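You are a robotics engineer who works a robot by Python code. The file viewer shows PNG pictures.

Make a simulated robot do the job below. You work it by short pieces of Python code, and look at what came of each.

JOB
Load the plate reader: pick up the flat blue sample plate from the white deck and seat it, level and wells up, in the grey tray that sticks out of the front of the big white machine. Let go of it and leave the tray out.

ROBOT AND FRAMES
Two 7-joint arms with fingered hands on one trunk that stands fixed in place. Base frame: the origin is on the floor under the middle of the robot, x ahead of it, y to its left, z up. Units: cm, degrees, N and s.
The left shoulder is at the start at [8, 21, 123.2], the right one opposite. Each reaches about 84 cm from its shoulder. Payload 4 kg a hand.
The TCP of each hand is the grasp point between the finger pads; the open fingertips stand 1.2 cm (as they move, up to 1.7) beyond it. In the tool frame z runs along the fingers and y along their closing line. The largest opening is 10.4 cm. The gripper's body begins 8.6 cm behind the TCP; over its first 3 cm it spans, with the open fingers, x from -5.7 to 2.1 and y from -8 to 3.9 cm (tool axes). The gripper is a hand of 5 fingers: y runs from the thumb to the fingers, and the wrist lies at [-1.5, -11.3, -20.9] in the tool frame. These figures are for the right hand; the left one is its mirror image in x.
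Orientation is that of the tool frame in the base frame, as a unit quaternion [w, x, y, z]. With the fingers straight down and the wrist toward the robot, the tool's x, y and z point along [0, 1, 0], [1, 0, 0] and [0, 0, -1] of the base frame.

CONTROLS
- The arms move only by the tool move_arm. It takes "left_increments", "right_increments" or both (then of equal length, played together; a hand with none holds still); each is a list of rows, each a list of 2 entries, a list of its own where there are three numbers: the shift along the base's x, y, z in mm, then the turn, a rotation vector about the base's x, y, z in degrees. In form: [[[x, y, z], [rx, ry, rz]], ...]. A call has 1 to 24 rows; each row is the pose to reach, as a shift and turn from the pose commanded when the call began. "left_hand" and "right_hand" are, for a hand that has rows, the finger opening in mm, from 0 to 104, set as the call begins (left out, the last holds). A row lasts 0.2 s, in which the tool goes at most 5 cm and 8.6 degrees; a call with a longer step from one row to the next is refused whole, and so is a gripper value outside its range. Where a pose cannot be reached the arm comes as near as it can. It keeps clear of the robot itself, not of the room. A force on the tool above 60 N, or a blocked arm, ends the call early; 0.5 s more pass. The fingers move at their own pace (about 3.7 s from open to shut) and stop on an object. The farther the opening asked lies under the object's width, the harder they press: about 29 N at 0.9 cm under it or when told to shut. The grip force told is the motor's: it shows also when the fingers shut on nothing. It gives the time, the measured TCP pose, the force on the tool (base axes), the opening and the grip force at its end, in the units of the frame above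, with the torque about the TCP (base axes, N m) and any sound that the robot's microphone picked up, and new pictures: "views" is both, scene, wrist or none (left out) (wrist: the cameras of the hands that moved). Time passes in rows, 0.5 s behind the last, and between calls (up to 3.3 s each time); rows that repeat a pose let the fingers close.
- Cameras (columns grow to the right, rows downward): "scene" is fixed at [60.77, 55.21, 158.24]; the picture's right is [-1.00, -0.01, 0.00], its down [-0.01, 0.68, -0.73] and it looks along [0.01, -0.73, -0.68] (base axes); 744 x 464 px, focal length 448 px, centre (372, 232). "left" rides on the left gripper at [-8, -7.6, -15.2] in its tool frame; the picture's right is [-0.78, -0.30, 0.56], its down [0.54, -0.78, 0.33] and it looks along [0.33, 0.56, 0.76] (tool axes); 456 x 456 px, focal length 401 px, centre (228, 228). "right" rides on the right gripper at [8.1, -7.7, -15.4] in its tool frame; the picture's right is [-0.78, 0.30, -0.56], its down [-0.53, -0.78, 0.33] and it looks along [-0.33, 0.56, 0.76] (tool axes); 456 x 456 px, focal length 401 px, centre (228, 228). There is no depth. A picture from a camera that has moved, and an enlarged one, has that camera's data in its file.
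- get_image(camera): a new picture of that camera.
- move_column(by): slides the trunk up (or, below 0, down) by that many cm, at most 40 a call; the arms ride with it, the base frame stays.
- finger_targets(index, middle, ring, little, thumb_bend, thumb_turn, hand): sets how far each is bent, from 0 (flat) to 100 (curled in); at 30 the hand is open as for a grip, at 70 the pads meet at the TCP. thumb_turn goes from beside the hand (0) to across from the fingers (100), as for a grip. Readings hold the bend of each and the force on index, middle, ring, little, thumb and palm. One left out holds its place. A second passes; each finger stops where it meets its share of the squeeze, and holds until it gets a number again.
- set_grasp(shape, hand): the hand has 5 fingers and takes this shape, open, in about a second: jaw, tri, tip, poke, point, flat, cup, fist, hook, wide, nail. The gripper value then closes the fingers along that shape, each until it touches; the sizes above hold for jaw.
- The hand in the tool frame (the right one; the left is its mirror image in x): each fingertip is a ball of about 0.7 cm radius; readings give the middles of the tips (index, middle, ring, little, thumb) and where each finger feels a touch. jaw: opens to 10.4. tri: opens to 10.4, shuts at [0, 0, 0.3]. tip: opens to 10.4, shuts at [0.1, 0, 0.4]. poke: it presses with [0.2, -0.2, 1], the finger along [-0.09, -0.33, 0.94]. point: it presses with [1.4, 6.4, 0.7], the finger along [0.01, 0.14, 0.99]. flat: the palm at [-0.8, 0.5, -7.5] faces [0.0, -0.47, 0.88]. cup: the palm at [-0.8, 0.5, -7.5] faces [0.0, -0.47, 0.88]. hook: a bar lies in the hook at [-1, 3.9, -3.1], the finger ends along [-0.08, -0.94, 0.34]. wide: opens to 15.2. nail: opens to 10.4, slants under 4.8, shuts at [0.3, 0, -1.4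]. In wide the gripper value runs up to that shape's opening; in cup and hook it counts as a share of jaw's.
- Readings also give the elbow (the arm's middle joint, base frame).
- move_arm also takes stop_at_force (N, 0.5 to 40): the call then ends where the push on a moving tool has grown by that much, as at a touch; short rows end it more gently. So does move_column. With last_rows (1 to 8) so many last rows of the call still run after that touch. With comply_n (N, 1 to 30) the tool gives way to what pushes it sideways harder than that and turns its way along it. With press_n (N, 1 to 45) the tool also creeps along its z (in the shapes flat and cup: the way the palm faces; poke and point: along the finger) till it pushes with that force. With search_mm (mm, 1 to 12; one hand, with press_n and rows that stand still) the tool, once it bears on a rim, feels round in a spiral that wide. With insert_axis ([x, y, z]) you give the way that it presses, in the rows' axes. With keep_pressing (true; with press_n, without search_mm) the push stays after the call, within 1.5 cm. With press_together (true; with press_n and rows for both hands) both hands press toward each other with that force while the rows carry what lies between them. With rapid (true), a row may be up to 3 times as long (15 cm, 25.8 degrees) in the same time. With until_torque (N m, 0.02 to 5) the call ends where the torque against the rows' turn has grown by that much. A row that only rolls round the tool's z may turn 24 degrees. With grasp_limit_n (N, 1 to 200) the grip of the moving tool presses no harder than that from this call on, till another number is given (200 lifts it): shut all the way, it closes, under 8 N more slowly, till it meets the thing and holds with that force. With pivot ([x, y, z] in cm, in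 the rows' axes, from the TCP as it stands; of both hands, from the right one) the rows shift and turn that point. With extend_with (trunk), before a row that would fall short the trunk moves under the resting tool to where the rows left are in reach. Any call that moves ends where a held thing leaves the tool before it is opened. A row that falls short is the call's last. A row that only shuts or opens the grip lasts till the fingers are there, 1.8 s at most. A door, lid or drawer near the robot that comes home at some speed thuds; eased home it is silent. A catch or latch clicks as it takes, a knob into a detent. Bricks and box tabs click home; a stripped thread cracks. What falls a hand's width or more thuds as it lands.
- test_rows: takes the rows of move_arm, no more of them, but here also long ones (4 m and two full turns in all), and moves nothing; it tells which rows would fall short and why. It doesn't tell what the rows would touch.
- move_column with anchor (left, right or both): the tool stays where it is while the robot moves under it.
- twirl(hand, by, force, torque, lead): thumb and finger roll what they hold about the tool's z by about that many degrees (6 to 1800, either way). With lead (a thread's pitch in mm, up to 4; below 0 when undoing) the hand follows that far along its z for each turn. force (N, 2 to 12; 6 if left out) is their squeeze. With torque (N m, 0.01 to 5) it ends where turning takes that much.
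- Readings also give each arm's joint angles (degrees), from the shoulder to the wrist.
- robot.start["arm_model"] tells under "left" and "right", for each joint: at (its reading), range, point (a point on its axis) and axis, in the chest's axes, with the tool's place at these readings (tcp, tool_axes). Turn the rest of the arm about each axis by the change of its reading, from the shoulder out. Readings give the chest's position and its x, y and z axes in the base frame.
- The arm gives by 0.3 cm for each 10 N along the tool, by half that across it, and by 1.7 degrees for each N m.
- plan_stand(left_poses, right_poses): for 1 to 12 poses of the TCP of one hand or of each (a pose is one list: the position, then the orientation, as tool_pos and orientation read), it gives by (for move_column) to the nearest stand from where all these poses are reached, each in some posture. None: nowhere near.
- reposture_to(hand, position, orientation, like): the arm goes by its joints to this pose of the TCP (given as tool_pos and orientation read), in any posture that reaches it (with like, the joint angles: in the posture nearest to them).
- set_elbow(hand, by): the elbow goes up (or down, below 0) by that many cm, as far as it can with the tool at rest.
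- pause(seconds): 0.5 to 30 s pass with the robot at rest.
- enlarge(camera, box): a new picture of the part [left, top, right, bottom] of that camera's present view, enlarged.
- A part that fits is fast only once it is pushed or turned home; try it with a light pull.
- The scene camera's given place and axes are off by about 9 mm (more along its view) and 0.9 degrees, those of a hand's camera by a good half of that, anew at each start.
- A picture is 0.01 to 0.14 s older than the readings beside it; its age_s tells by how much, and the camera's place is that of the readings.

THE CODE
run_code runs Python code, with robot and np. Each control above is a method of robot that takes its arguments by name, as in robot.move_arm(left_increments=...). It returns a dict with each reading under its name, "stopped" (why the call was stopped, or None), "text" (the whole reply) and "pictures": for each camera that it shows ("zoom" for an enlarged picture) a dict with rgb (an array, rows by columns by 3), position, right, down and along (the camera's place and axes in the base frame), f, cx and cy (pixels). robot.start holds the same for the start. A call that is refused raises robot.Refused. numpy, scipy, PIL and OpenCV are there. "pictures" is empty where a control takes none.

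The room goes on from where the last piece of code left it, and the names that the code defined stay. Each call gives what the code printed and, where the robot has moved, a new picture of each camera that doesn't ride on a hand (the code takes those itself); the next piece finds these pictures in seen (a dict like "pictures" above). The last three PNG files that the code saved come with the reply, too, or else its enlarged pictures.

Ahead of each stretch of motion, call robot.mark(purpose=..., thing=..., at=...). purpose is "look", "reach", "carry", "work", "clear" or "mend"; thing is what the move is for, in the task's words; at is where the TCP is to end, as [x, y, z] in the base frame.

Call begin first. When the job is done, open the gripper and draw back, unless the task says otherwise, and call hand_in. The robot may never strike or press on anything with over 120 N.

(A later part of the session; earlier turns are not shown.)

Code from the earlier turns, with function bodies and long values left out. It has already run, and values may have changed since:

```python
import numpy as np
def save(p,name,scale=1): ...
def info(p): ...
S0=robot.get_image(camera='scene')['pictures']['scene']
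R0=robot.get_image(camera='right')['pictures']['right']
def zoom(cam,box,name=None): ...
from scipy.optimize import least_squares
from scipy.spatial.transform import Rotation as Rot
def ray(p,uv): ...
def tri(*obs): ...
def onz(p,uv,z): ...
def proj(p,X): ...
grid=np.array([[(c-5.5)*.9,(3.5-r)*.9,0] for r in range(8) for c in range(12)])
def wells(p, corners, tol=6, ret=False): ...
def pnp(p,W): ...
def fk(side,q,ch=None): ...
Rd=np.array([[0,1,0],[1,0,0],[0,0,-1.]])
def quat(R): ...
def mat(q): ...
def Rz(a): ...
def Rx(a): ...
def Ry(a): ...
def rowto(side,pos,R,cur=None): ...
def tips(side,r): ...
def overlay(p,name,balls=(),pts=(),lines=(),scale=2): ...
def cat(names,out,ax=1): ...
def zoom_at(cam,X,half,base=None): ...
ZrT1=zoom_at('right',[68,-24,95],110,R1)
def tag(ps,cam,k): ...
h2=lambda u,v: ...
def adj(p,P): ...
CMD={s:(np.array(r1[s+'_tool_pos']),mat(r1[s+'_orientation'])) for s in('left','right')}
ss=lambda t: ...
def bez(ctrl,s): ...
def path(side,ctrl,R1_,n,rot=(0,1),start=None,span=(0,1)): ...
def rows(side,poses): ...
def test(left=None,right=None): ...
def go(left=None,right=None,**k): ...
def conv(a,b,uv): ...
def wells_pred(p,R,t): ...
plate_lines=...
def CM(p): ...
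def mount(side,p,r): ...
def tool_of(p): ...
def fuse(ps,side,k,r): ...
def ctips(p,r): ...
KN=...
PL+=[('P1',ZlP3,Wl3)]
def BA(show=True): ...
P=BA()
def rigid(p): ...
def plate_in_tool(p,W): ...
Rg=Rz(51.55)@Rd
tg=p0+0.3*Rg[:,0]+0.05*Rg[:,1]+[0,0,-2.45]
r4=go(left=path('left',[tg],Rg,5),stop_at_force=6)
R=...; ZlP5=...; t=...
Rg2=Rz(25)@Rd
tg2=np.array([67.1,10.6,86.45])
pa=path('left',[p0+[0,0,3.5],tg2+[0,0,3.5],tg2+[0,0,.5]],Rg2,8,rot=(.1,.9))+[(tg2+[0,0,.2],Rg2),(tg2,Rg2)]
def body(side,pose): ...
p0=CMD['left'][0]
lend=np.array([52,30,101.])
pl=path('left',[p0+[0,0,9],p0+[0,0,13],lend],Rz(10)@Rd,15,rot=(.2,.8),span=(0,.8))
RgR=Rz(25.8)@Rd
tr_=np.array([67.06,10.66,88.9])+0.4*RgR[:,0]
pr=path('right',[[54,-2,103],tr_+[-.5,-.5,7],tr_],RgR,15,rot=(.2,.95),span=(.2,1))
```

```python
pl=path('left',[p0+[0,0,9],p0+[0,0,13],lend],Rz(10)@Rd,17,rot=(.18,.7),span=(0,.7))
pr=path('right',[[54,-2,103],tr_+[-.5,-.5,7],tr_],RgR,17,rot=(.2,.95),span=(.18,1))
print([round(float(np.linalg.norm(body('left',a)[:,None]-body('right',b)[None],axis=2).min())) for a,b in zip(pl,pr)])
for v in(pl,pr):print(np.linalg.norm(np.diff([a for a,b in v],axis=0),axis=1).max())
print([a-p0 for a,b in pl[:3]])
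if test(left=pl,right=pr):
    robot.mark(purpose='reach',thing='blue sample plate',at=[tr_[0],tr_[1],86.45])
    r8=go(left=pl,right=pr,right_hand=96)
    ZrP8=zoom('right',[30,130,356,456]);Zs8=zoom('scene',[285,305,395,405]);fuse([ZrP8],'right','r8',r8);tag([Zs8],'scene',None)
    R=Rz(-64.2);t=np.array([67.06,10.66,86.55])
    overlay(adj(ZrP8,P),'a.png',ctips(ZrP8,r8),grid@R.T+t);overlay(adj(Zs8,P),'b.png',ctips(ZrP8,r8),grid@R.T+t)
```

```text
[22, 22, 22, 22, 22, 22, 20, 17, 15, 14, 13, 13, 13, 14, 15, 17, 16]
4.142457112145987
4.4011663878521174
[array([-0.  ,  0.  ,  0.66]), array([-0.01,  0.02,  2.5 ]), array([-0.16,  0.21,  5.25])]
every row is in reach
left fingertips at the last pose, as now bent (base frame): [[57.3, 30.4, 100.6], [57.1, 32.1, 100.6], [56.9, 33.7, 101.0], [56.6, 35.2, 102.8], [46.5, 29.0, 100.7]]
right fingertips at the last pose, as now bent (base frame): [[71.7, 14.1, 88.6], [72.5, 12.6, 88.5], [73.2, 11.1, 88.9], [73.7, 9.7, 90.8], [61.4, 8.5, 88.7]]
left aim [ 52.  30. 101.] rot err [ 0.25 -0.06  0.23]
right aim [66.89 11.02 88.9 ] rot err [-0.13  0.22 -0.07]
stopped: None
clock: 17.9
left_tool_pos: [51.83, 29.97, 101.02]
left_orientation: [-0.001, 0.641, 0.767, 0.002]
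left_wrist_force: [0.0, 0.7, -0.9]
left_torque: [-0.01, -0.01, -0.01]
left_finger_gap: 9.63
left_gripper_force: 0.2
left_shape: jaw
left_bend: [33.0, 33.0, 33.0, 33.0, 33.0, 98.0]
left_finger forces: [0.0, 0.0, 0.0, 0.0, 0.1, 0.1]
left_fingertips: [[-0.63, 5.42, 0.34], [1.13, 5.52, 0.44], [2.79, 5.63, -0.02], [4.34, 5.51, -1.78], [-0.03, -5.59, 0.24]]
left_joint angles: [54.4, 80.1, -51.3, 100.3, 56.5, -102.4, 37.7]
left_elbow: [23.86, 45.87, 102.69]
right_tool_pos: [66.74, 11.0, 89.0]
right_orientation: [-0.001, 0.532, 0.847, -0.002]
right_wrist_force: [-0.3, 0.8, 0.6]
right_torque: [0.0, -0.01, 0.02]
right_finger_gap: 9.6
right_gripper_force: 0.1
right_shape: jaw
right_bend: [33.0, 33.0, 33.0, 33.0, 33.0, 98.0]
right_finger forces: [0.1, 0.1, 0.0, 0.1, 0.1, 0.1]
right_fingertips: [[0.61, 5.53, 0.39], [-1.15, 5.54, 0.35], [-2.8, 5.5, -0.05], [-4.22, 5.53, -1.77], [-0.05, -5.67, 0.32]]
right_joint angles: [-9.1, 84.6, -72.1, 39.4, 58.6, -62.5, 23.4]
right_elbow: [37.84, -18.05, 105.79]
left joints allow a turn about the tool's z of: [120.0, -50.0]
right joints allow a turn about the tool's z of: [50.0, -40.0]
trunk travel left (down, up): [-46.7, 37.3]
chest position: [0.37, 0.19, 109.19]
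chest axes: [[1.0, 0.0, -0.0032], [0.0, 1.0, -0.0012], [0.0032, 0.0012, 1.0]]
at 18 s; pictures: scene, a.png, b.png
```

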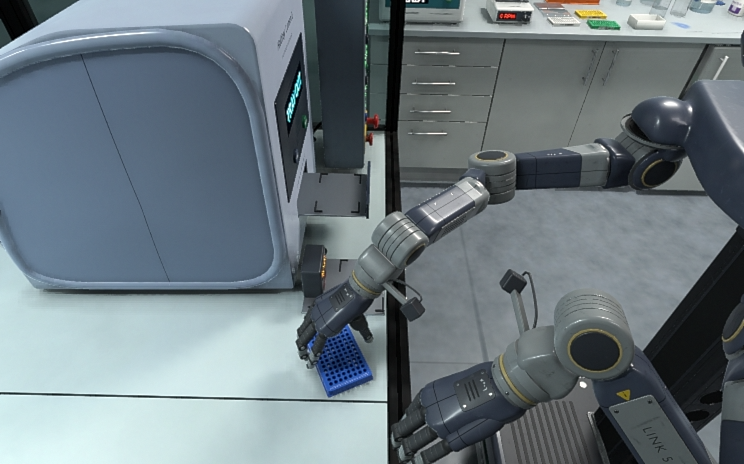

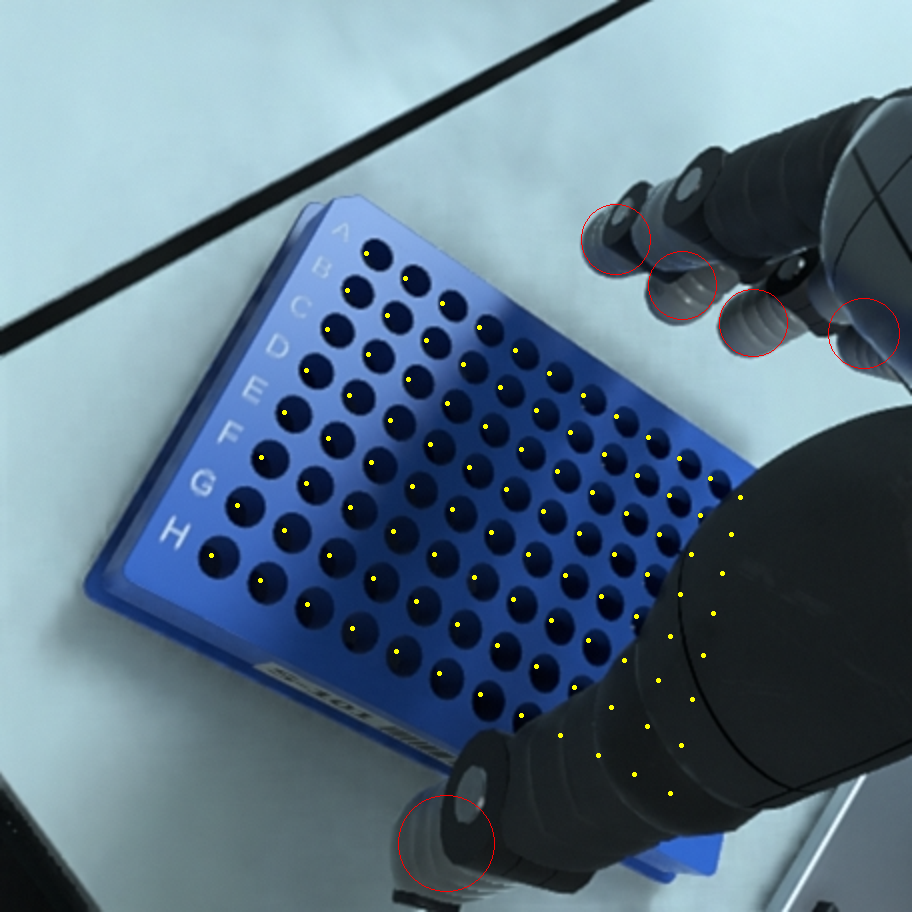

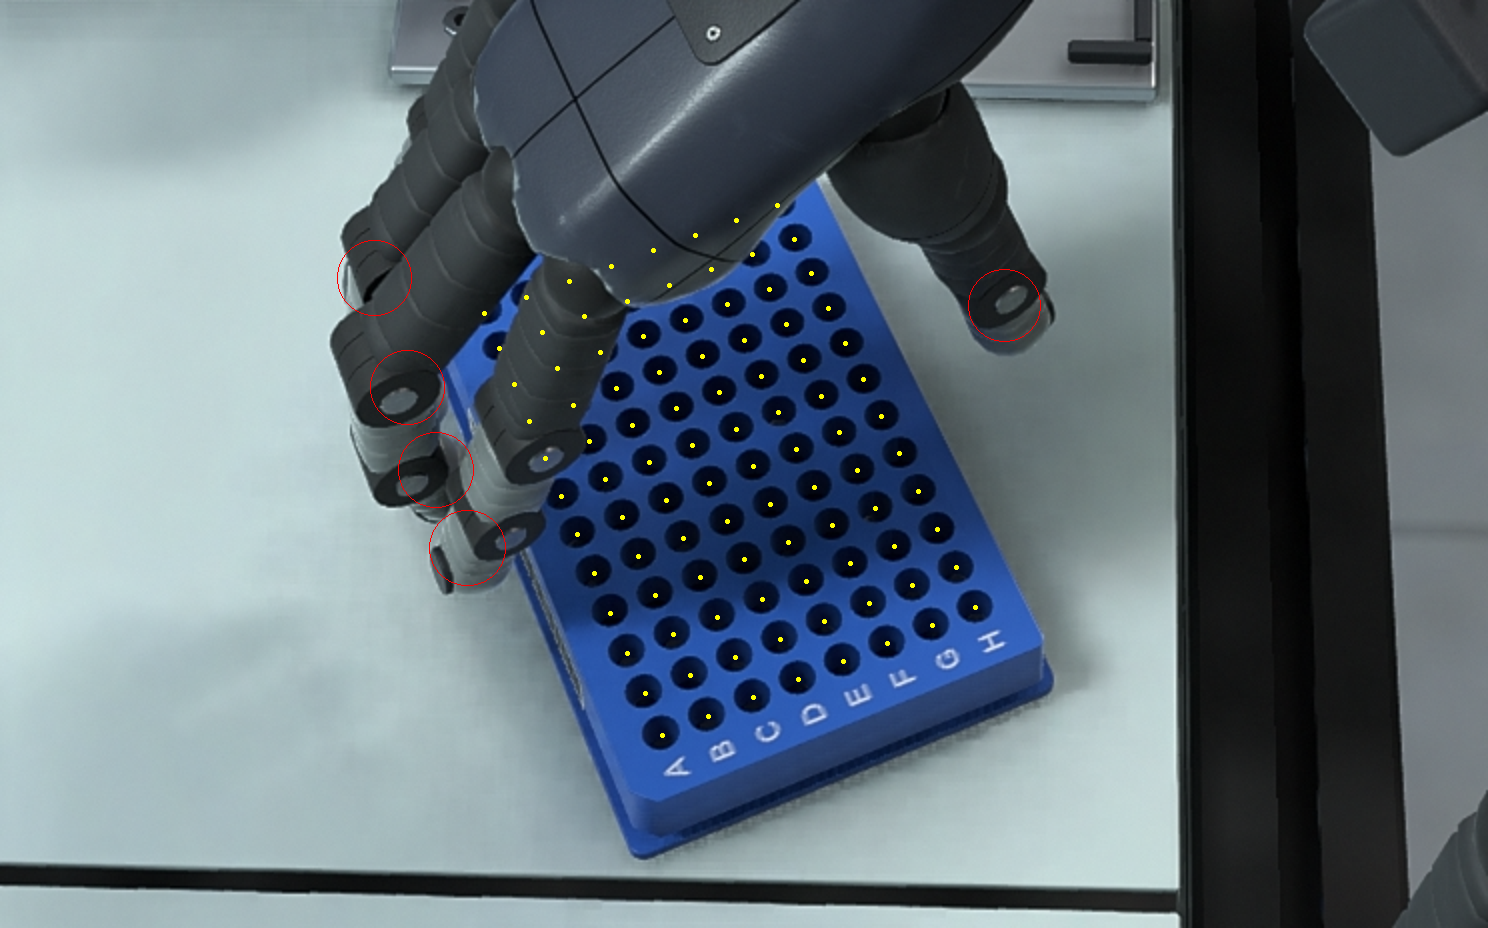

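```python
Ws8=wells_pred(Zs8,R,t);Wr8=wells(ZrP8,proj(adj(ZrP8,P),grid[[0,11,95,84]]@R.T+t)+np.array([[5,1],[4.5,3.5],[3.5,4],[4,1]]))
print(pnp(Zs8,Ws8)[2:],pnp(ZrP8,Wr8)[2:])
PL+=[('P2',Zs8,Ws8),('P2',ZrP8,Wr8)]
KN+=[(Zs8,h2(1007,318),ctips(ZrP8,r8)[4],.18),(Zs8,h2(472,557),ctips(ZrP8,r8)[0],.18)]
P=BA()
pt_,Rt_=plate_in_tool(ZrP8,Wr8);print('plate in tool',pt_,np.round(Rt_,3).tolist())
print('tips in plate frame',(np.array(r8['right_fingertips'])-pt_)@Rt_)
ZsT8=zoom('scene',[300,157,380,222]);tag([ZsT8],'scene',None);save(ZsT8,'a.png',2)
```

```text
(np.float64(0.13780897433252998), np.int64(71)) (np.float64(0.14465018729492027), np.int64(68))
cost 54.951388780243434 1376
scene [-0.68 -0.11  1.    0.17  0.52 -0.91] +- [0.11 0.09 0.06 0.05 0.09 0.07]
left [ 0.18 -0.31 -1.54  0.05  0.08  0.2 ] +- [0.05 0.05 0.07 0.08 0.06 0.09]
right [-0.22 -0.23 -0.4   0.29 -0.16 -0.44] +- [0.06 0.07 0.09 0.13 0.1  0.1 ]
l0 [ 0.02 -0.01  0.01 -0.05 -0.04 -0.09] +- [0.05 0.05 0.05 0.05 0.05 0.04]
l1 [ 0.02 -0.07  0.    0.04  0.    0.05] +- [0.05 0.05 0.05 0.05 0.05 0.04]
l2 [ 0.02 -0.01 -0.06 -0.02  0.01 -0.02] +- [0.05 0.04 0.05 0.06 0.06 0.04]
l3 [-0.04 -0.03  0.    0.07  0.02  0.08] +- [0.05 0.05 0.04 0.06 0.06 0.05]
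r0 [-0.03  0.01 -0.    0.01 -0.    0.04] +- [0.06 0.06 0.07 0.06 0.06 0.06]
r1 [ 0.06 -0.   -0.02 -0.01  0.02 -0.01] +- [0.06 0.07 0.07 0.06 0.06 0.06]
r8 [-0.09 -0.01  0.01  0.01 -0.04 -0.04] +- [0.05 0.06 0.07 0.07 0.06 0.06]
P0 [ 72.58  15.85 -43.77] +- [0.04 0.05 0.1 ]
P1 [ 68.52  22.15 -38.62] +- [0.04 0.05 0.1 ]
P2 [ 67.06  10.57 -64.62] +- [0.04 0.05 0.11]
ztop [86.6] +- [0.06]
screw [73.48 -0.34 85.76] +- [0.07 0.1  0.15]
screw2 [ 73.36 -12.74  85.93] +- [0.36 0.12 0.42]
ncorner [74.82  0.83 85.58] +- [0.07 0.1  0.15]
sg1 [68.12 -2.99 86.03] +- [0.07 0.1  0.14]
sg2 [ 68.12 -10.11  85.98] +- [0.08 0.11 0.14]
tg1 [ 73.63 -20.93  96.15] +- [0.09 0.12 0.12]
tg2 [ 73.61 -28.06  96.15] +- [0.11 0.14 0.13]
tg3 [ 72.11 -17.71  96.19] +- [0.09 0.11 0.12]
lip [ 62.38 -16.69  99.13] +- [0.08 0.1  0.11]
plate in tool [-0.58  0.1   2.28] [[-1.0, -0.009, -0.002], [-0.008, 1.0, -0.003], [0.002, -0.003, -1.0]]
tips in plate frame [[-1.24  5.42  1.87]
 [ 0.52  5.45  1.91]
 [ 2.17  5.42  2.32]
 [ 3.58  5.47  4.04]
 [-0.49 -5.77  1.98]]
at 18 s; pictures: a.png
```

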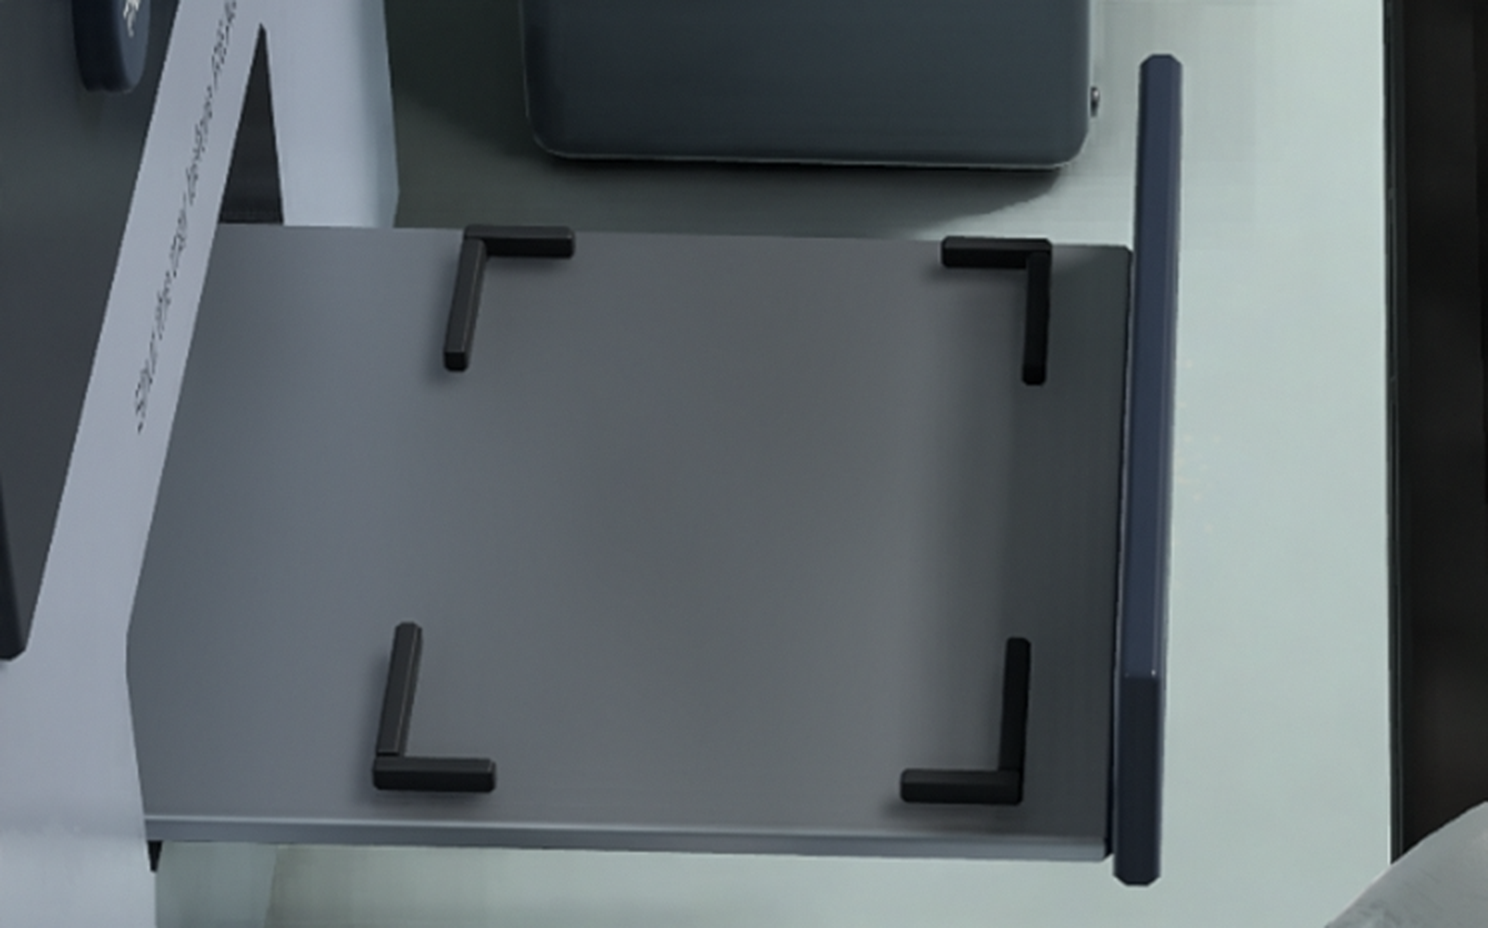

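```python
a=adj(ZsT8,P);zg=96.16
G={'far-left bar a':(391,750),'far-left bar b':(409,625),'far-right a':(456,352),'far-right b':(474,243),
'near-left a':(1011,766),'near-left b':(1019,640),'near-right a':(1035,365),'near-right b':(1040,255),
'left bar far':(440,765),'left bar near':(960,777),'right bar far':(520,233),'right bar near':(995,244)}
for k,u in G.items():print(k,onz(a,h2(*u),zg))
for u in[(1126,672),(1160,673),(1142,60),(1176,60)]:print('lip',onz(a,h2(*u),99.15))
for u in[(146,816),(1104,838),(220,223),(1128,246)]:print('tray',onz(a,h2(*u),95.8))
print('machine', tri((adj(ZrT1,P),h2(870,367)),(a,h2(263,25))))
print('buttons', tri((adj(R0,P),h2(532,149)),(adj(S0,P),h2(596,313))),tri((adj(R0,P),h2(696,294)),(adj(S0,P),h2(612,244))))
print('panel', tri((adj(R0,P),h2(366,83)),(adj(S0,P),h2(579,405))))
print('tower',onz(a,h2(540,150),85.2),onz(a,h2(1080,160),85.2))
```

```text
far-left bar a [ 73.57 -18.12  96.16]
far-left bar b [ 73.61 -21.06  96.16]
far-right a [ 73.6  -27.99  96.16]
far-right b [ 73.61 -30.96  96.16]
near-left a [ 64.35 -18.09  96.16]
near-left b [ 64.34 -21.05  96.16]
near-right a [ 64.34 -28.01  96.16]
near-right b [ 64.36 -31.    96.16]
left bar far [ 72.8  -17.8   96.16]
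left bar near [ 65.09 -17.81  96.16]
right bar far [ 72.88 -31.26  96.16]
right bar near [ 65.11 -31.28  96.16]
lip [ 62.63 -16.71  99.15]
lip [ 62.14 -16.71  99.15]
lip [ 62.76 -32.26  99.15]
lip [ 62.21 -32.29  99.15]
tray [ 77.08 -16.9   95.8 ]
tray [ 62.93 -16.92  95.8 ]
tray [ 77.9  -31.85  95.8 ]
tray [ 62.94 -31.81  95.8 ]
machine (array([ 76.96, -32.31,  99.39]), [0.01, 0.01])
buttons (array([ 75.97, -17.96, 109.56]), [0.07, 0.07]) (array([ 76.02, -30.89, 109.68]), [0.05, 0.05])
panel (array([ 76.71,  -9.17, 105.3 ]), [0.02, 0.02])
tower [ 74.79 -49.32  85.2 ] [ 64.2  -49.42  85.2 ]
at 18 s; pictures: none, as the robot has not moved
```

```python
p0=CMD['right'][0];RgR=Rz(25.4)@Rd;tg=p0+[0,0,-2.45]-0.1*RgR[:,0]
robot.mark(purpose='reach',thing='blue sample plate',at=tg.tolist())
r9=go(right=path('right',[tg],RgR,5),stop_at_force=6)
def wells_in_hand(p,pt_,Rt_):
    o,T=tool_of(p);best=None
    for dx in(0,-.15,.15):
        for dy in(0,-.15,.15):
            try:
                W=wells(p,proj(rigid(p),(grid[[0,11,95,84]]@Rt_.T+pt_+[dx,dy,0])@T.T+o));e,n=pnp(p,W)[2:]
                if e<.5 and(best is None or n>best[0]):best=(n,W)
            except Exception as ex: pass
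    return best[1]
def held(r,k):
    global pt_,Rt_
    p=zoom('right',[0,100,356,456]);fuse([p],'right',k,r);W=wells_in_hand(p,pt_,Rt_)
    pt_,Rt_=plate_in_tool(p,W);Rr,tt,e,n=pnp(rigid(p),W)
    print('in tool',pt_,np.round(Rt_,3).tolist(),'base',tt,Rot.from_matrix(Rr@Rz(90)).as_euler('xyz',degrees=True),e,n)
    return p,W,Rr,tt
if not r9['stopped']:
    r10=go(right=[CMD['right']],right_hand=70,grasp_limit_n=14)
    pt_=pt_+[.1,0,-2.45]
    Zr10,Wr10,Rr,tt=held(r10,'r10')
    overlay(rigid(Zr10),'a.png',ctips(Zr10,r10),grid@Rr.T+tt,plate_lines(Rr,tt))
```

```text
right aim [66.93 10.93 86.45] rot err [ 0.22  0.13 -0.08]
stopped: None
clock: 19.6
right_tool_pos: [66.67, 10.96, 86.5]
right_orientation: [-0.002, 0.535, 0.845, 0.001]
right_wrist_force: [-0.1, 0.0, 0.3]
right_torque: [-0.01, 0.03, -0.03]
right_finger_gap: 9.6
right_gripper_force: 0.0
right_shape: jaw
right_bend: [33.0, 33.0, 33.0, 33.0, 33.0, 98.0]
right_finger forces: [0.0, 0.0, 0.0, 0.0, 0.0, 0.0]
right_fingertips: [[0.61, 5.53, 0.39], [-1.15, 5.54, 0.35], [-2.8, 5.5, -0.05], [-4.22, 5.53, -1.77], [-0.05, -5.67, 0.32]]
right_joint angles: [-8.5, 82.9, -74.8, 39.6, 59.3, -59.6, 24.9]
right_elbow: [37.73, -18.45, 105.07]
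right joints allow a turn about the tool's z of: [50.0, -40.0]
trunk travel left (down, up): [-46.7, 37.3]
chest position: [0.27, 0.1, 109.18]
chest axes: [[1.0, 0.0, -0.0032], [0.0, 1.0, -0.0013], [0.0032, 0.0013, 1.0]]
right aim [66.93 10.93 86.45] rot err [ 0.22  0.13 -0.08]
stopped: None
clock: 20.7
right_tool_pos: [66.68, 10.98, 86.51]
right_orientation: [-0.002, 0.535, 0.845, 0.001]
right_wrist_force: [-0.7, -0.8, 0.0]
right_mean force: [0.14, -0.03, 0.13]
right_torque: [0.01, 0.01, -0.01]
right_finger_gap: 7.92
right_gripper_force: 13.8
right_shape: jaw
right_bend: [39.0, 39.0, 40.0, 44.0, 41.0, 98.0]
right_finger forces: [5.3, 4.4, 2.5, 0.0, 12.0, 0.1]
right_fingertips: [[0.52, 4.76, 0.39], [-1.1, 4.66, 0.39], [-2.76, 4.58, -0.03], [-4.27, 4.42, -1.31], [0.06, -4.46, 0.22]]
right_touch: [[0.59, 4.2, 0.44], [-1.07, 4.3, 0.42], [-2.75, 4.11, -0.01], -, [0.07, -3.97, 0.25]]
right_joint angles: [-8.6, 82.9, -74.7, 39.5, 59.3, -59.6, 24.8]
right_elbow: [37.73, -18.45, 105.07]
right joints allow a turn about the tool's z of: [50.0, -40.0]
trunk travel left (down, up): [-46.7, 37.3]
chest position: [0.28, 0.1, 109.18]
chest axes: [[1.0, 0.0, -0.0033], [0.0, 1.0, -0.0013], [0.0033, 0.0013, 1.0]]
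in tool [-0.42  0.02 -0.12] [[-1.0, -0.029, 0.005], [-0.029, 1.0, -0.005], [-0.004, -0.005, -1.0]] base [66.99 10.58 86.63] [-0.07 -0.32 23.74] 0.18171369535062745 60
at 21 s; pictures: scene, a.png
```

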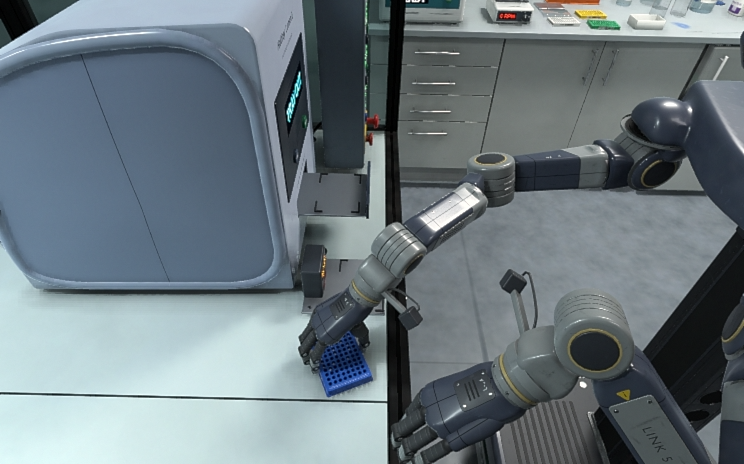

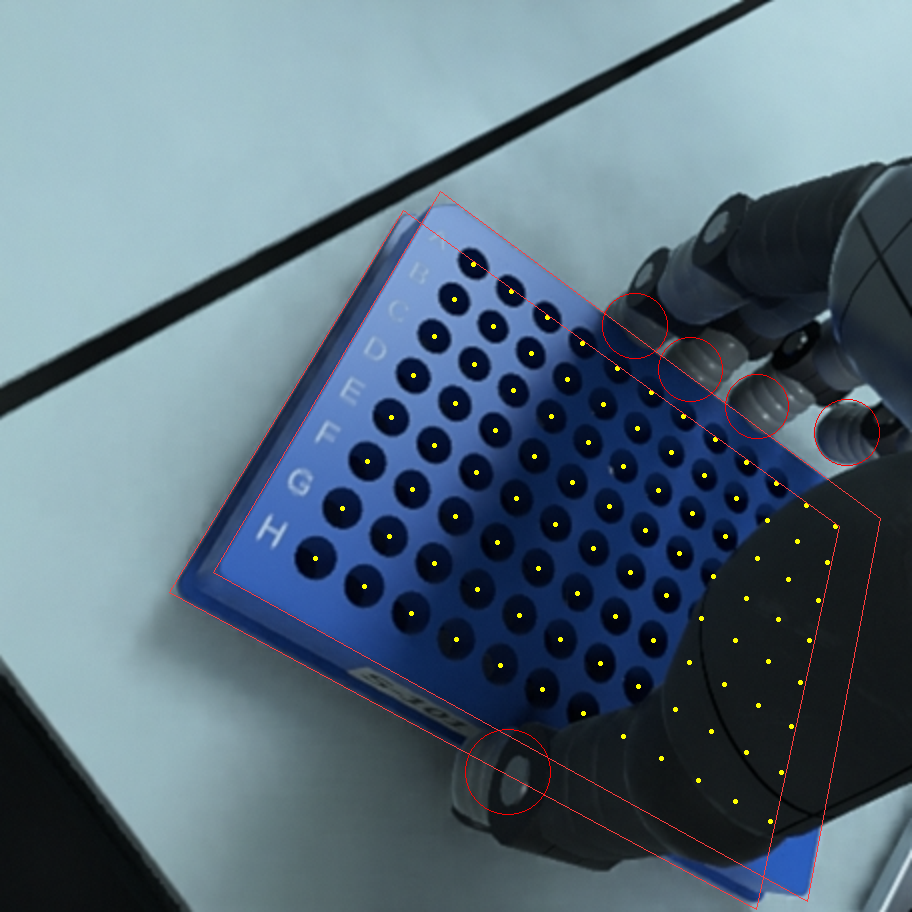

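```python
p0=CMD['right'][0];RT=Rz(1.3)@Rd;hv=np.array([69.0,-24.11,99.0])
pa=path('right',[p0+[0,0,12],[66.8,12,103],[67,4,103],[67.5,-18,103],[69,-24.1,103.5],[69,-24.11,103],hv],RT,20,rot=(.15,.65))
for p,R_ in pa:print(p,round(np.degrees(np.arctan2(R_[1,1],R_[0,1])),1))
if test(right=pa):
    robot.mark(purpose='carry',thing='blue sample plate',at=[69.0,-24.1,97.1])
    r11=go(right=pa)
    Zr11,Wr11,Rr,tt=held(r11,'r11')
    Zs11=zoom('scene',[300,150,380,228]);tag([Zs11],'scene',None)
    def nest_lines(z=96.16,c=(68.97,-24.53)):
        return [[[c[0]+sx*4.63,c[1]+sy*3.47,z],[c[0]+sx*4.63,c[1]+sy*6.73,z],[c[0]+sx*3.0,c[1]+sy*6.73,z]] for sx in(1,-1) for sy in(1,-1)]
    overlay(rigid(Zr11),'a.png',lines=nest_lines());overlay(adj(Zs11,P),'b.png',pts=grid@Rr.T+tt,lines=nest_lines())
```

```text
[66.93 10.93 86.8 ] 25.4
[66.93 10.93 87.82] 25.4
[66.93 10.94 89.42] 25.4
[66.92 10.93 91.54] 24.7
[66.92 10.75 94.09] 22.9
[66.92  9.99 96.9 ] 20.2
[66.96  7.97 99.36] 16.9
[ 67.05   4.9  100.89] 13.4
[ 67.18   1.43 101.77] 9.8
[ 67.33  -2.19 102.3 ] 6.5
[ 67.51  -5.83 102.62] 3.8
[ 67.71  -9.4  102.81] 2.0
[ 67.93 -12.83 102.91] 1.3
[ 68.16 -16.04 102.91] 1.3
[ 68.4  -18.95 102.81] 1.3
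[ 68.65 -21.48 102.53] 1.3
[ 68.89 -23.43 101.79] 1.3
[ 68.99 -24.07 100.37] 1.3
[ 69.   -24.11  99.35] 1.3
[ 69.   -24.11  99.  ] 1.3
every row is in reach
right fingertips at the last pose, as now bent (base frame): [[73.5, -23.4, 98.6], [73.5, -25.1, 98.6], [73.5, -26.8, 99.0], [73.3, -28.2, 100.3], [64.3, -24.0, 98.7]]
right aim [ 69.   -24.11  99.  ] rot err [-0.   -0.   -0.09]
stopped: None
clock: 25.8
right_tool_pos: [68.87, -24.02, 99.03]
right_orientation: [0.0, 0.7, 0.715, 0.0]
right_wrist_force: [0.5, -0.4, -0.1]
right_torque: [0.02, 0.0, 0.0]
right_finger_gap: 7.94
right_gripper_force: 14.1
right_shape: jaw
right_bend: [39.0, 39.0, 40.0, 44.0, 41.0, 99.0]
right_finger forces: [5.2, 4.1, 2.7, 0.0, 12.1, 0.0]
right_fingertips: [[0.57, 4.67, 0.58], [-1.1, 4.66, 0.39], [-2.77, 4.67, 0.01], [-4.27, 4.42, -1.31], [-0.03, -4.5, 0.29]]
right_touch: [[0.61, 4.28, 0.49], [-1.14, 4.23, 0.47], [-2.7, 4.06, 0.01], -, [-0.05, -3.99, 0.32]]
right_joint angles: [32.4, 90.7, -65.1, 58.0, 63.4, -76.5, 21.0]
right_elbow: [32.25, -38.28, 108.65]
right joints allow a turn about the tool's z of: [80.0, -60.0]
trunk travel left (down, up): [-46.7, 37.3]
chest position: [0.4, 0.04, 109.27]
chest axes: [[1.0, 0.0, -0.0031], [0.0, 1.0, -0.0002], [0.0031, 0.0002, 1.0]]
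in tool [-0.44 -0.02 -0.14] [[-1.0, -0.02, 0.009], [-0.02, 1.0, 0.001], [-0.009, 0.0, -1.0]] base [ 68.89 -24.47  99.22] [-0.58 -0.1   0.28] 0.24882783235767744 62
at 26 s; pictures: scene, a.png, b.png
```

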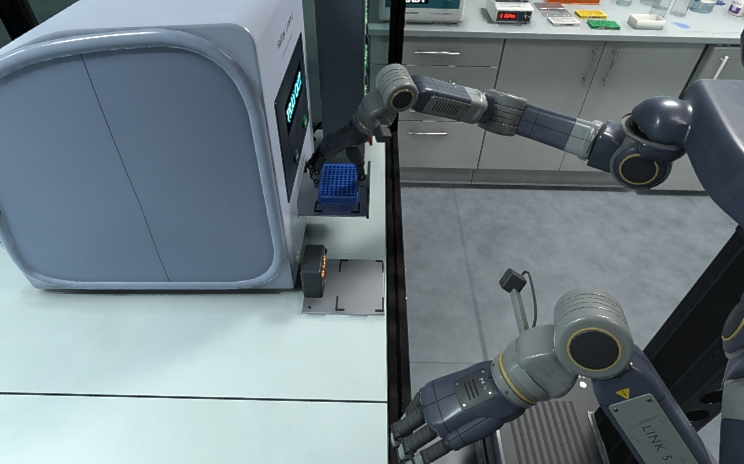

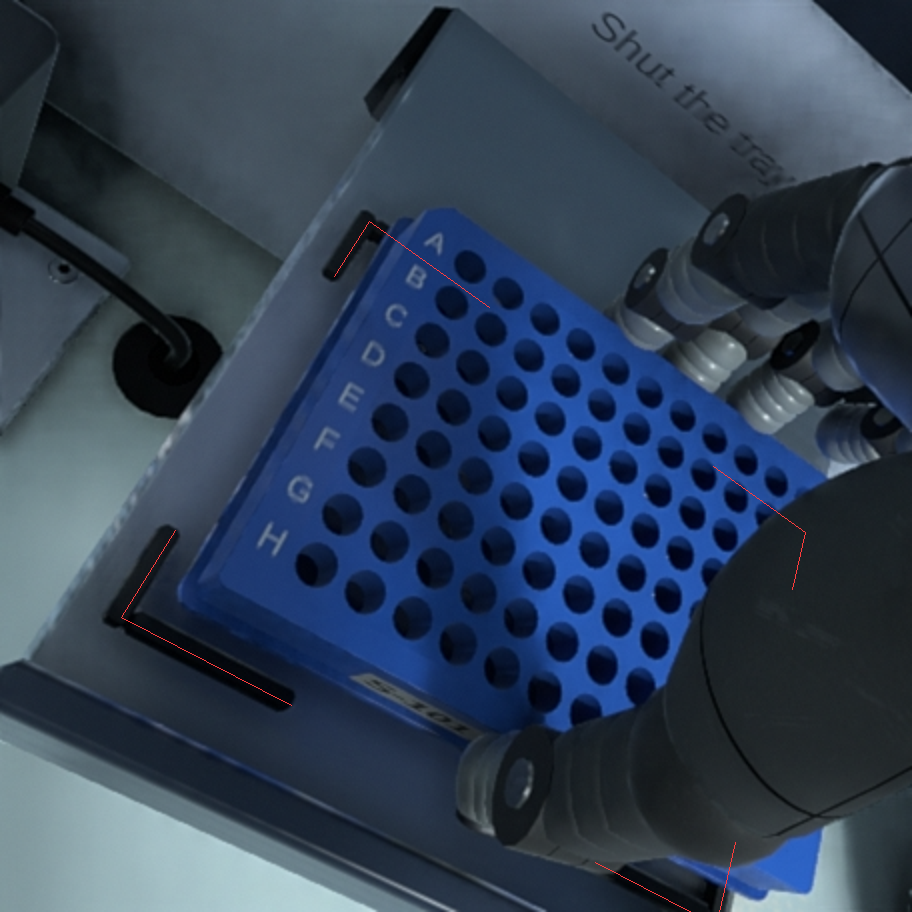

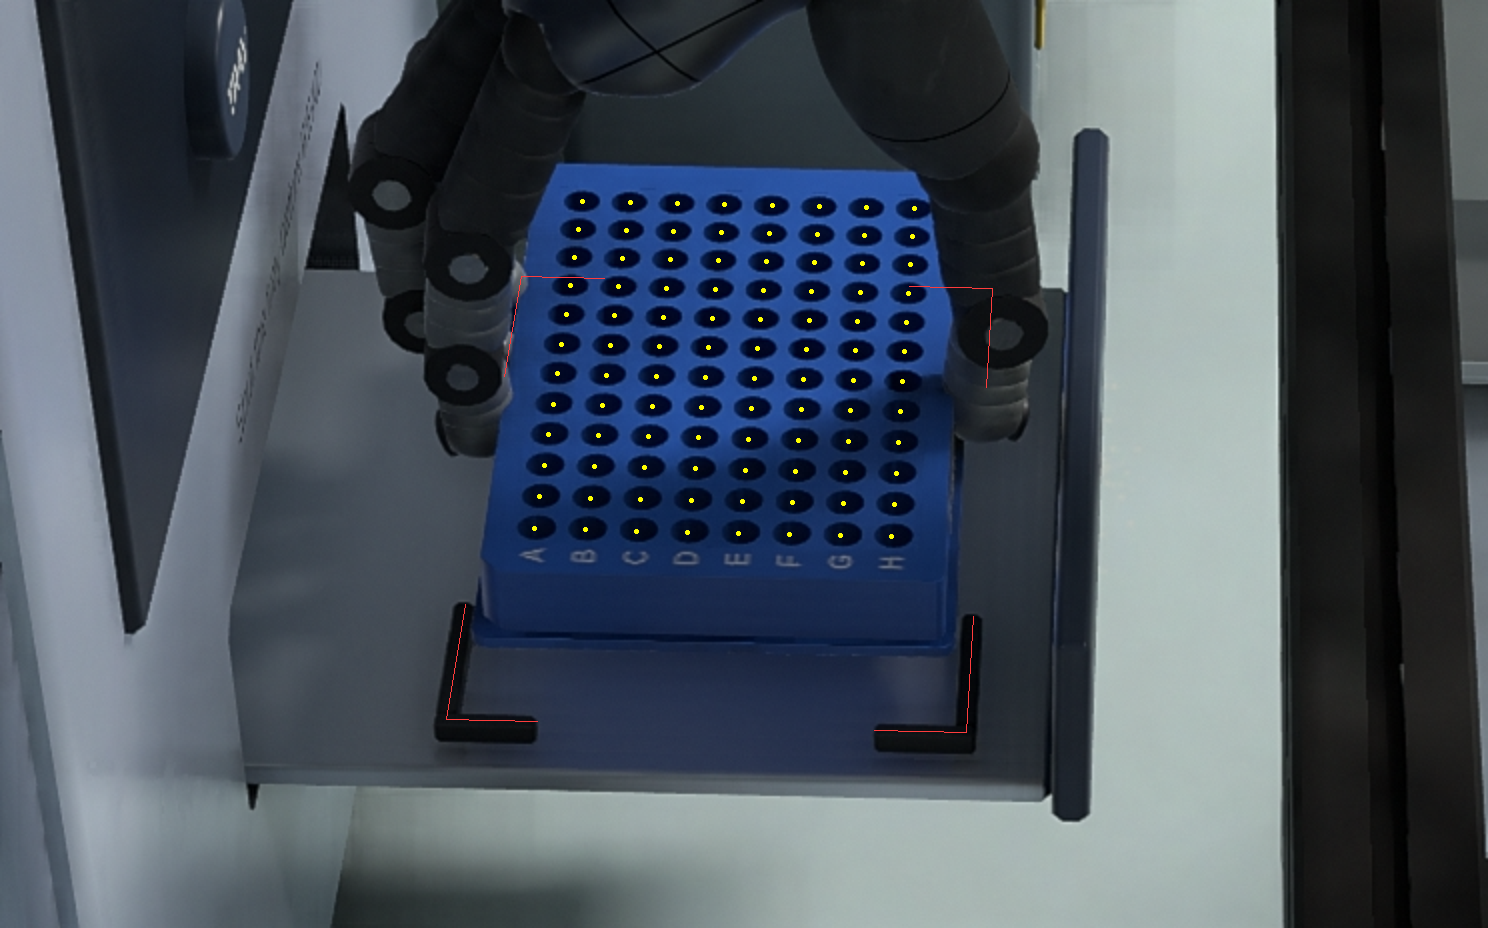

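```python
Ws11=wells_pred(Zs11,Rr,tt);print(pnp(adj(Zs11,P),Ws11)[1:])
Za=zoom('right',[20,280,140,400]);Zb=zoom('right',[105,160,195,250]);fuse([Za,Zb],'right','r11',r11)
def bright(p,g=.55):
    q=dict(p);q['rgb']=(255*(p['rgb']/255.)**g).astype(np.uint8);return q
def joint(Zr,Wr,Zs,Ws_,R0_,t0):
    def res(x):
        Q=dict(P);Q[Zr['k']]=x[6:];X=grid@(Rot.from_rotvec(np.radians(x[3:6])).as_matrix()@Rz(-90)).T+x[:3]
        r=[x[6:]/.08]
        for p,W in((Zr,Wr),(Zs,Ws_)):
            ok=~np.isnan(W[:,0]);r.append(((proj(adj(p,Q),X[ok])-W[ok])/.4).ravel())
        return np.concatenate(r)
    s=least_squares(res,np.r_[t0,np.zeros(9)]);P[Zr['k']]=s.x[6:];print('plate',s.x[:6],'cam',s.x[6:],s.cost);return s.x
x11=joint(Zr11,Wr11,Zs11,Ws11,Rr,tt)
overlay(bright(adj(Za,P)),'a.png',lines=nest_lines());overlay(bright(adj(Zb,P)),'b.png',lines=nest_lines())
```

```text
(array([ 68.87, -24.51,  99.2 ]), np.float64(0.1286131444285527), np.int64(93))
plate [ 68.87 -24.49  99.22  -0.42  -0.3    0.55] cam [ 0.02  0.07 -0.02  0.13 -0.06 -0.12] 38.275649627469384
at 26 s; pictures: a.png, b.png
```

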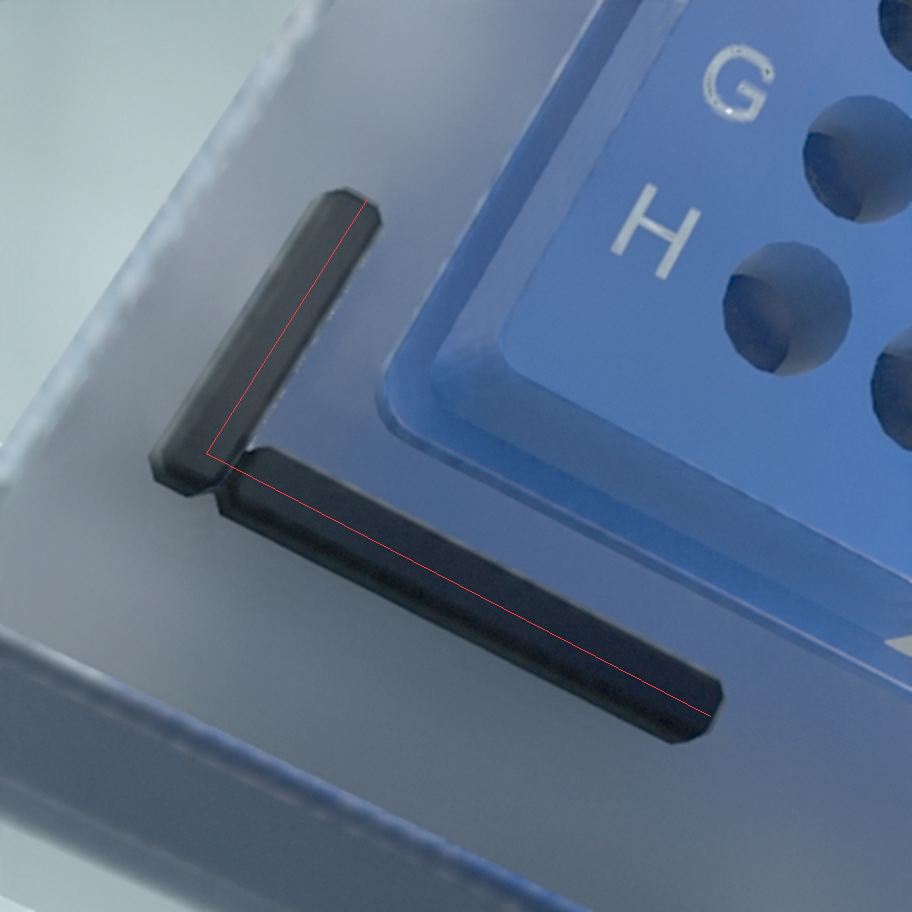

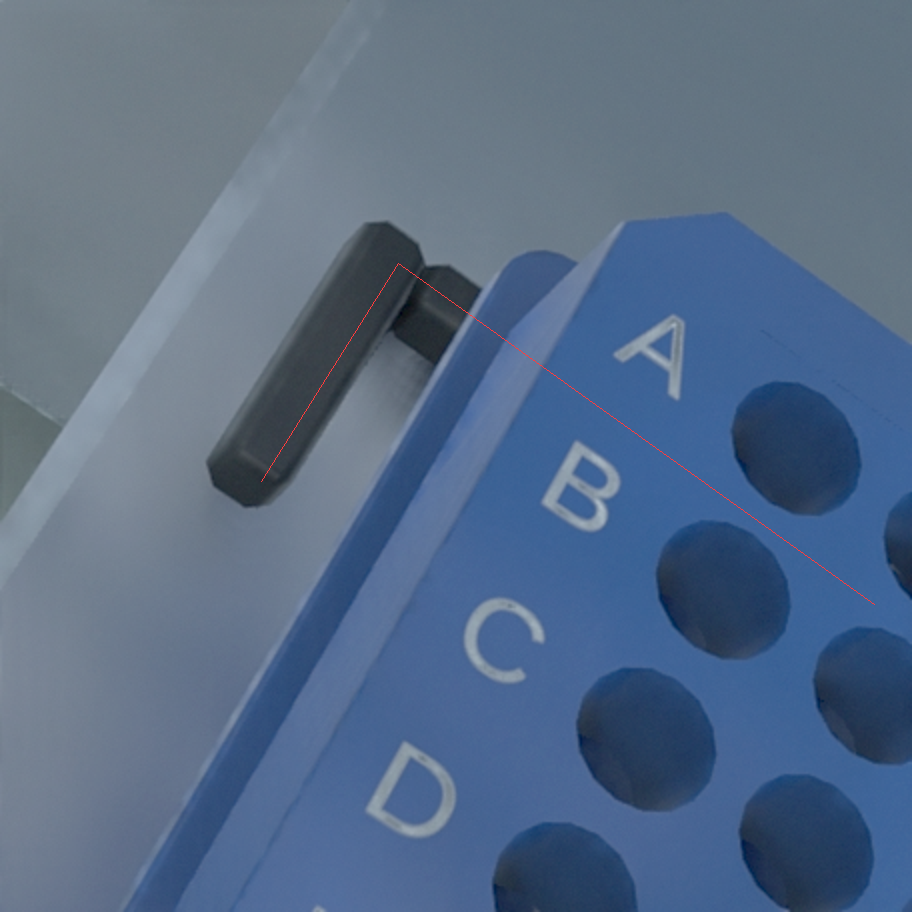

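```python
p0,R0_=CMD['right'];RT2=Rot.from_rotvec(np.radians([.4,.2,-.5])).as_matrix()@R0_
pa=[(p0+[.1,0,-d],RT2) for d in(.35,.8,1.2,1.45,1.62,1.77,1.9,2.0,2.06)]
robot.mark(purpose='carry',thing='blue sample plate',at=pa[-1][0].tolist())
r12=go(right=pa,stop_at_force=3)
Zr12,Wr12,Rr,tt=held(r12,'r12')
Zs12=zoom('scene',[300,150,380,228]);tag([Zs12],'scene',None)
Ws12=wells_pred(Zs12,Rr,tt);x12=joint(Zr12,Wr12,Zs12,Ws12,Rr,tt)
save(bright(Zr12),'a.png',2);save(bright(Zs12,.7),'b.png',2)
```

```text
right aim [ 69.1  -24.11  96.94] rot err [ 0.08 -0.03  0.01]
stopped: stopped in row 9 (right hand): the force on the tool changed by as much as was asked; the commanded pose now lies on the row's line, as far along as the tool got
clock: 28.4
right_tool_pos: [68.95, -23.98, 97.15]
right_orientation: [-0.004, 0.702, 0.712, 0.002]
right_wrist_force: [-0.2, -0.1, 0.0]
right_torque: [-0.03, 0.02, 0.02]
right_finger_gap: 7.89
right_gripper_force: 13.8
right_shape: jaw
right_bend: [39.0, 39.0, 40.0, 44.0, 41.0, 99.0]
right_finger forces: [5.0, 4.5, 3.0, 0.0, 12.4, 0.1]
right_fingertips: [[0.57, 4.67, 0.58], [-1.1, 4.66, 0.39], [-2.77, 4.67, 0.01], [-4.27, 4.42, -1.31], [-0.03, -4.5, 0.29]]
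right_touch: [[0.57, 4.14, 0.46], [-1.09, 4.22, 0.42], [-2.79, 4.26, 0.01], -, [0.0, -3.94, 0.21]]
right_joint angles: [33.0, 89.4, -67.2, 58.8, 63.6, -74.4, 22.5]
right_elbow: [32.08, -38.88, 107.9]
right joints allow a turn about the tool's z of: [80.0, -60.0]
trunk travel left (down, up): [-46.6, 37.4]
chest position: [0.41, -0.04, 109.09]
chest axes: [[1.0, 0.0, -0.0031], [0.0, 1.0, -0.0002], [0.0031, 0.0002, 1.0]]
stopped in row 9 (right hand): the force on the tool changed by as much as was asked; the commanded pose now lies on the row's line, as far along as the tool got
in tool [-0.46 -0.02 -0.15] [[-1.0, -0.02, 0.011], [-0.02, 1.0, 0.004], [-0.011, 0.003, -1.0]] base [ 68.96 -24.46  97.32] [-0.23  0.3  -0.24] 0.24320189228676933 62
plate [ 69.02 -24.43  97.33  -0.02   0.01   0.03] cam [ 0.02 -0.01 -0.01  0.17 -0.06 -0.08] 37.30068398019587
at 28 s; pictures: scene, a.png, b.png
```

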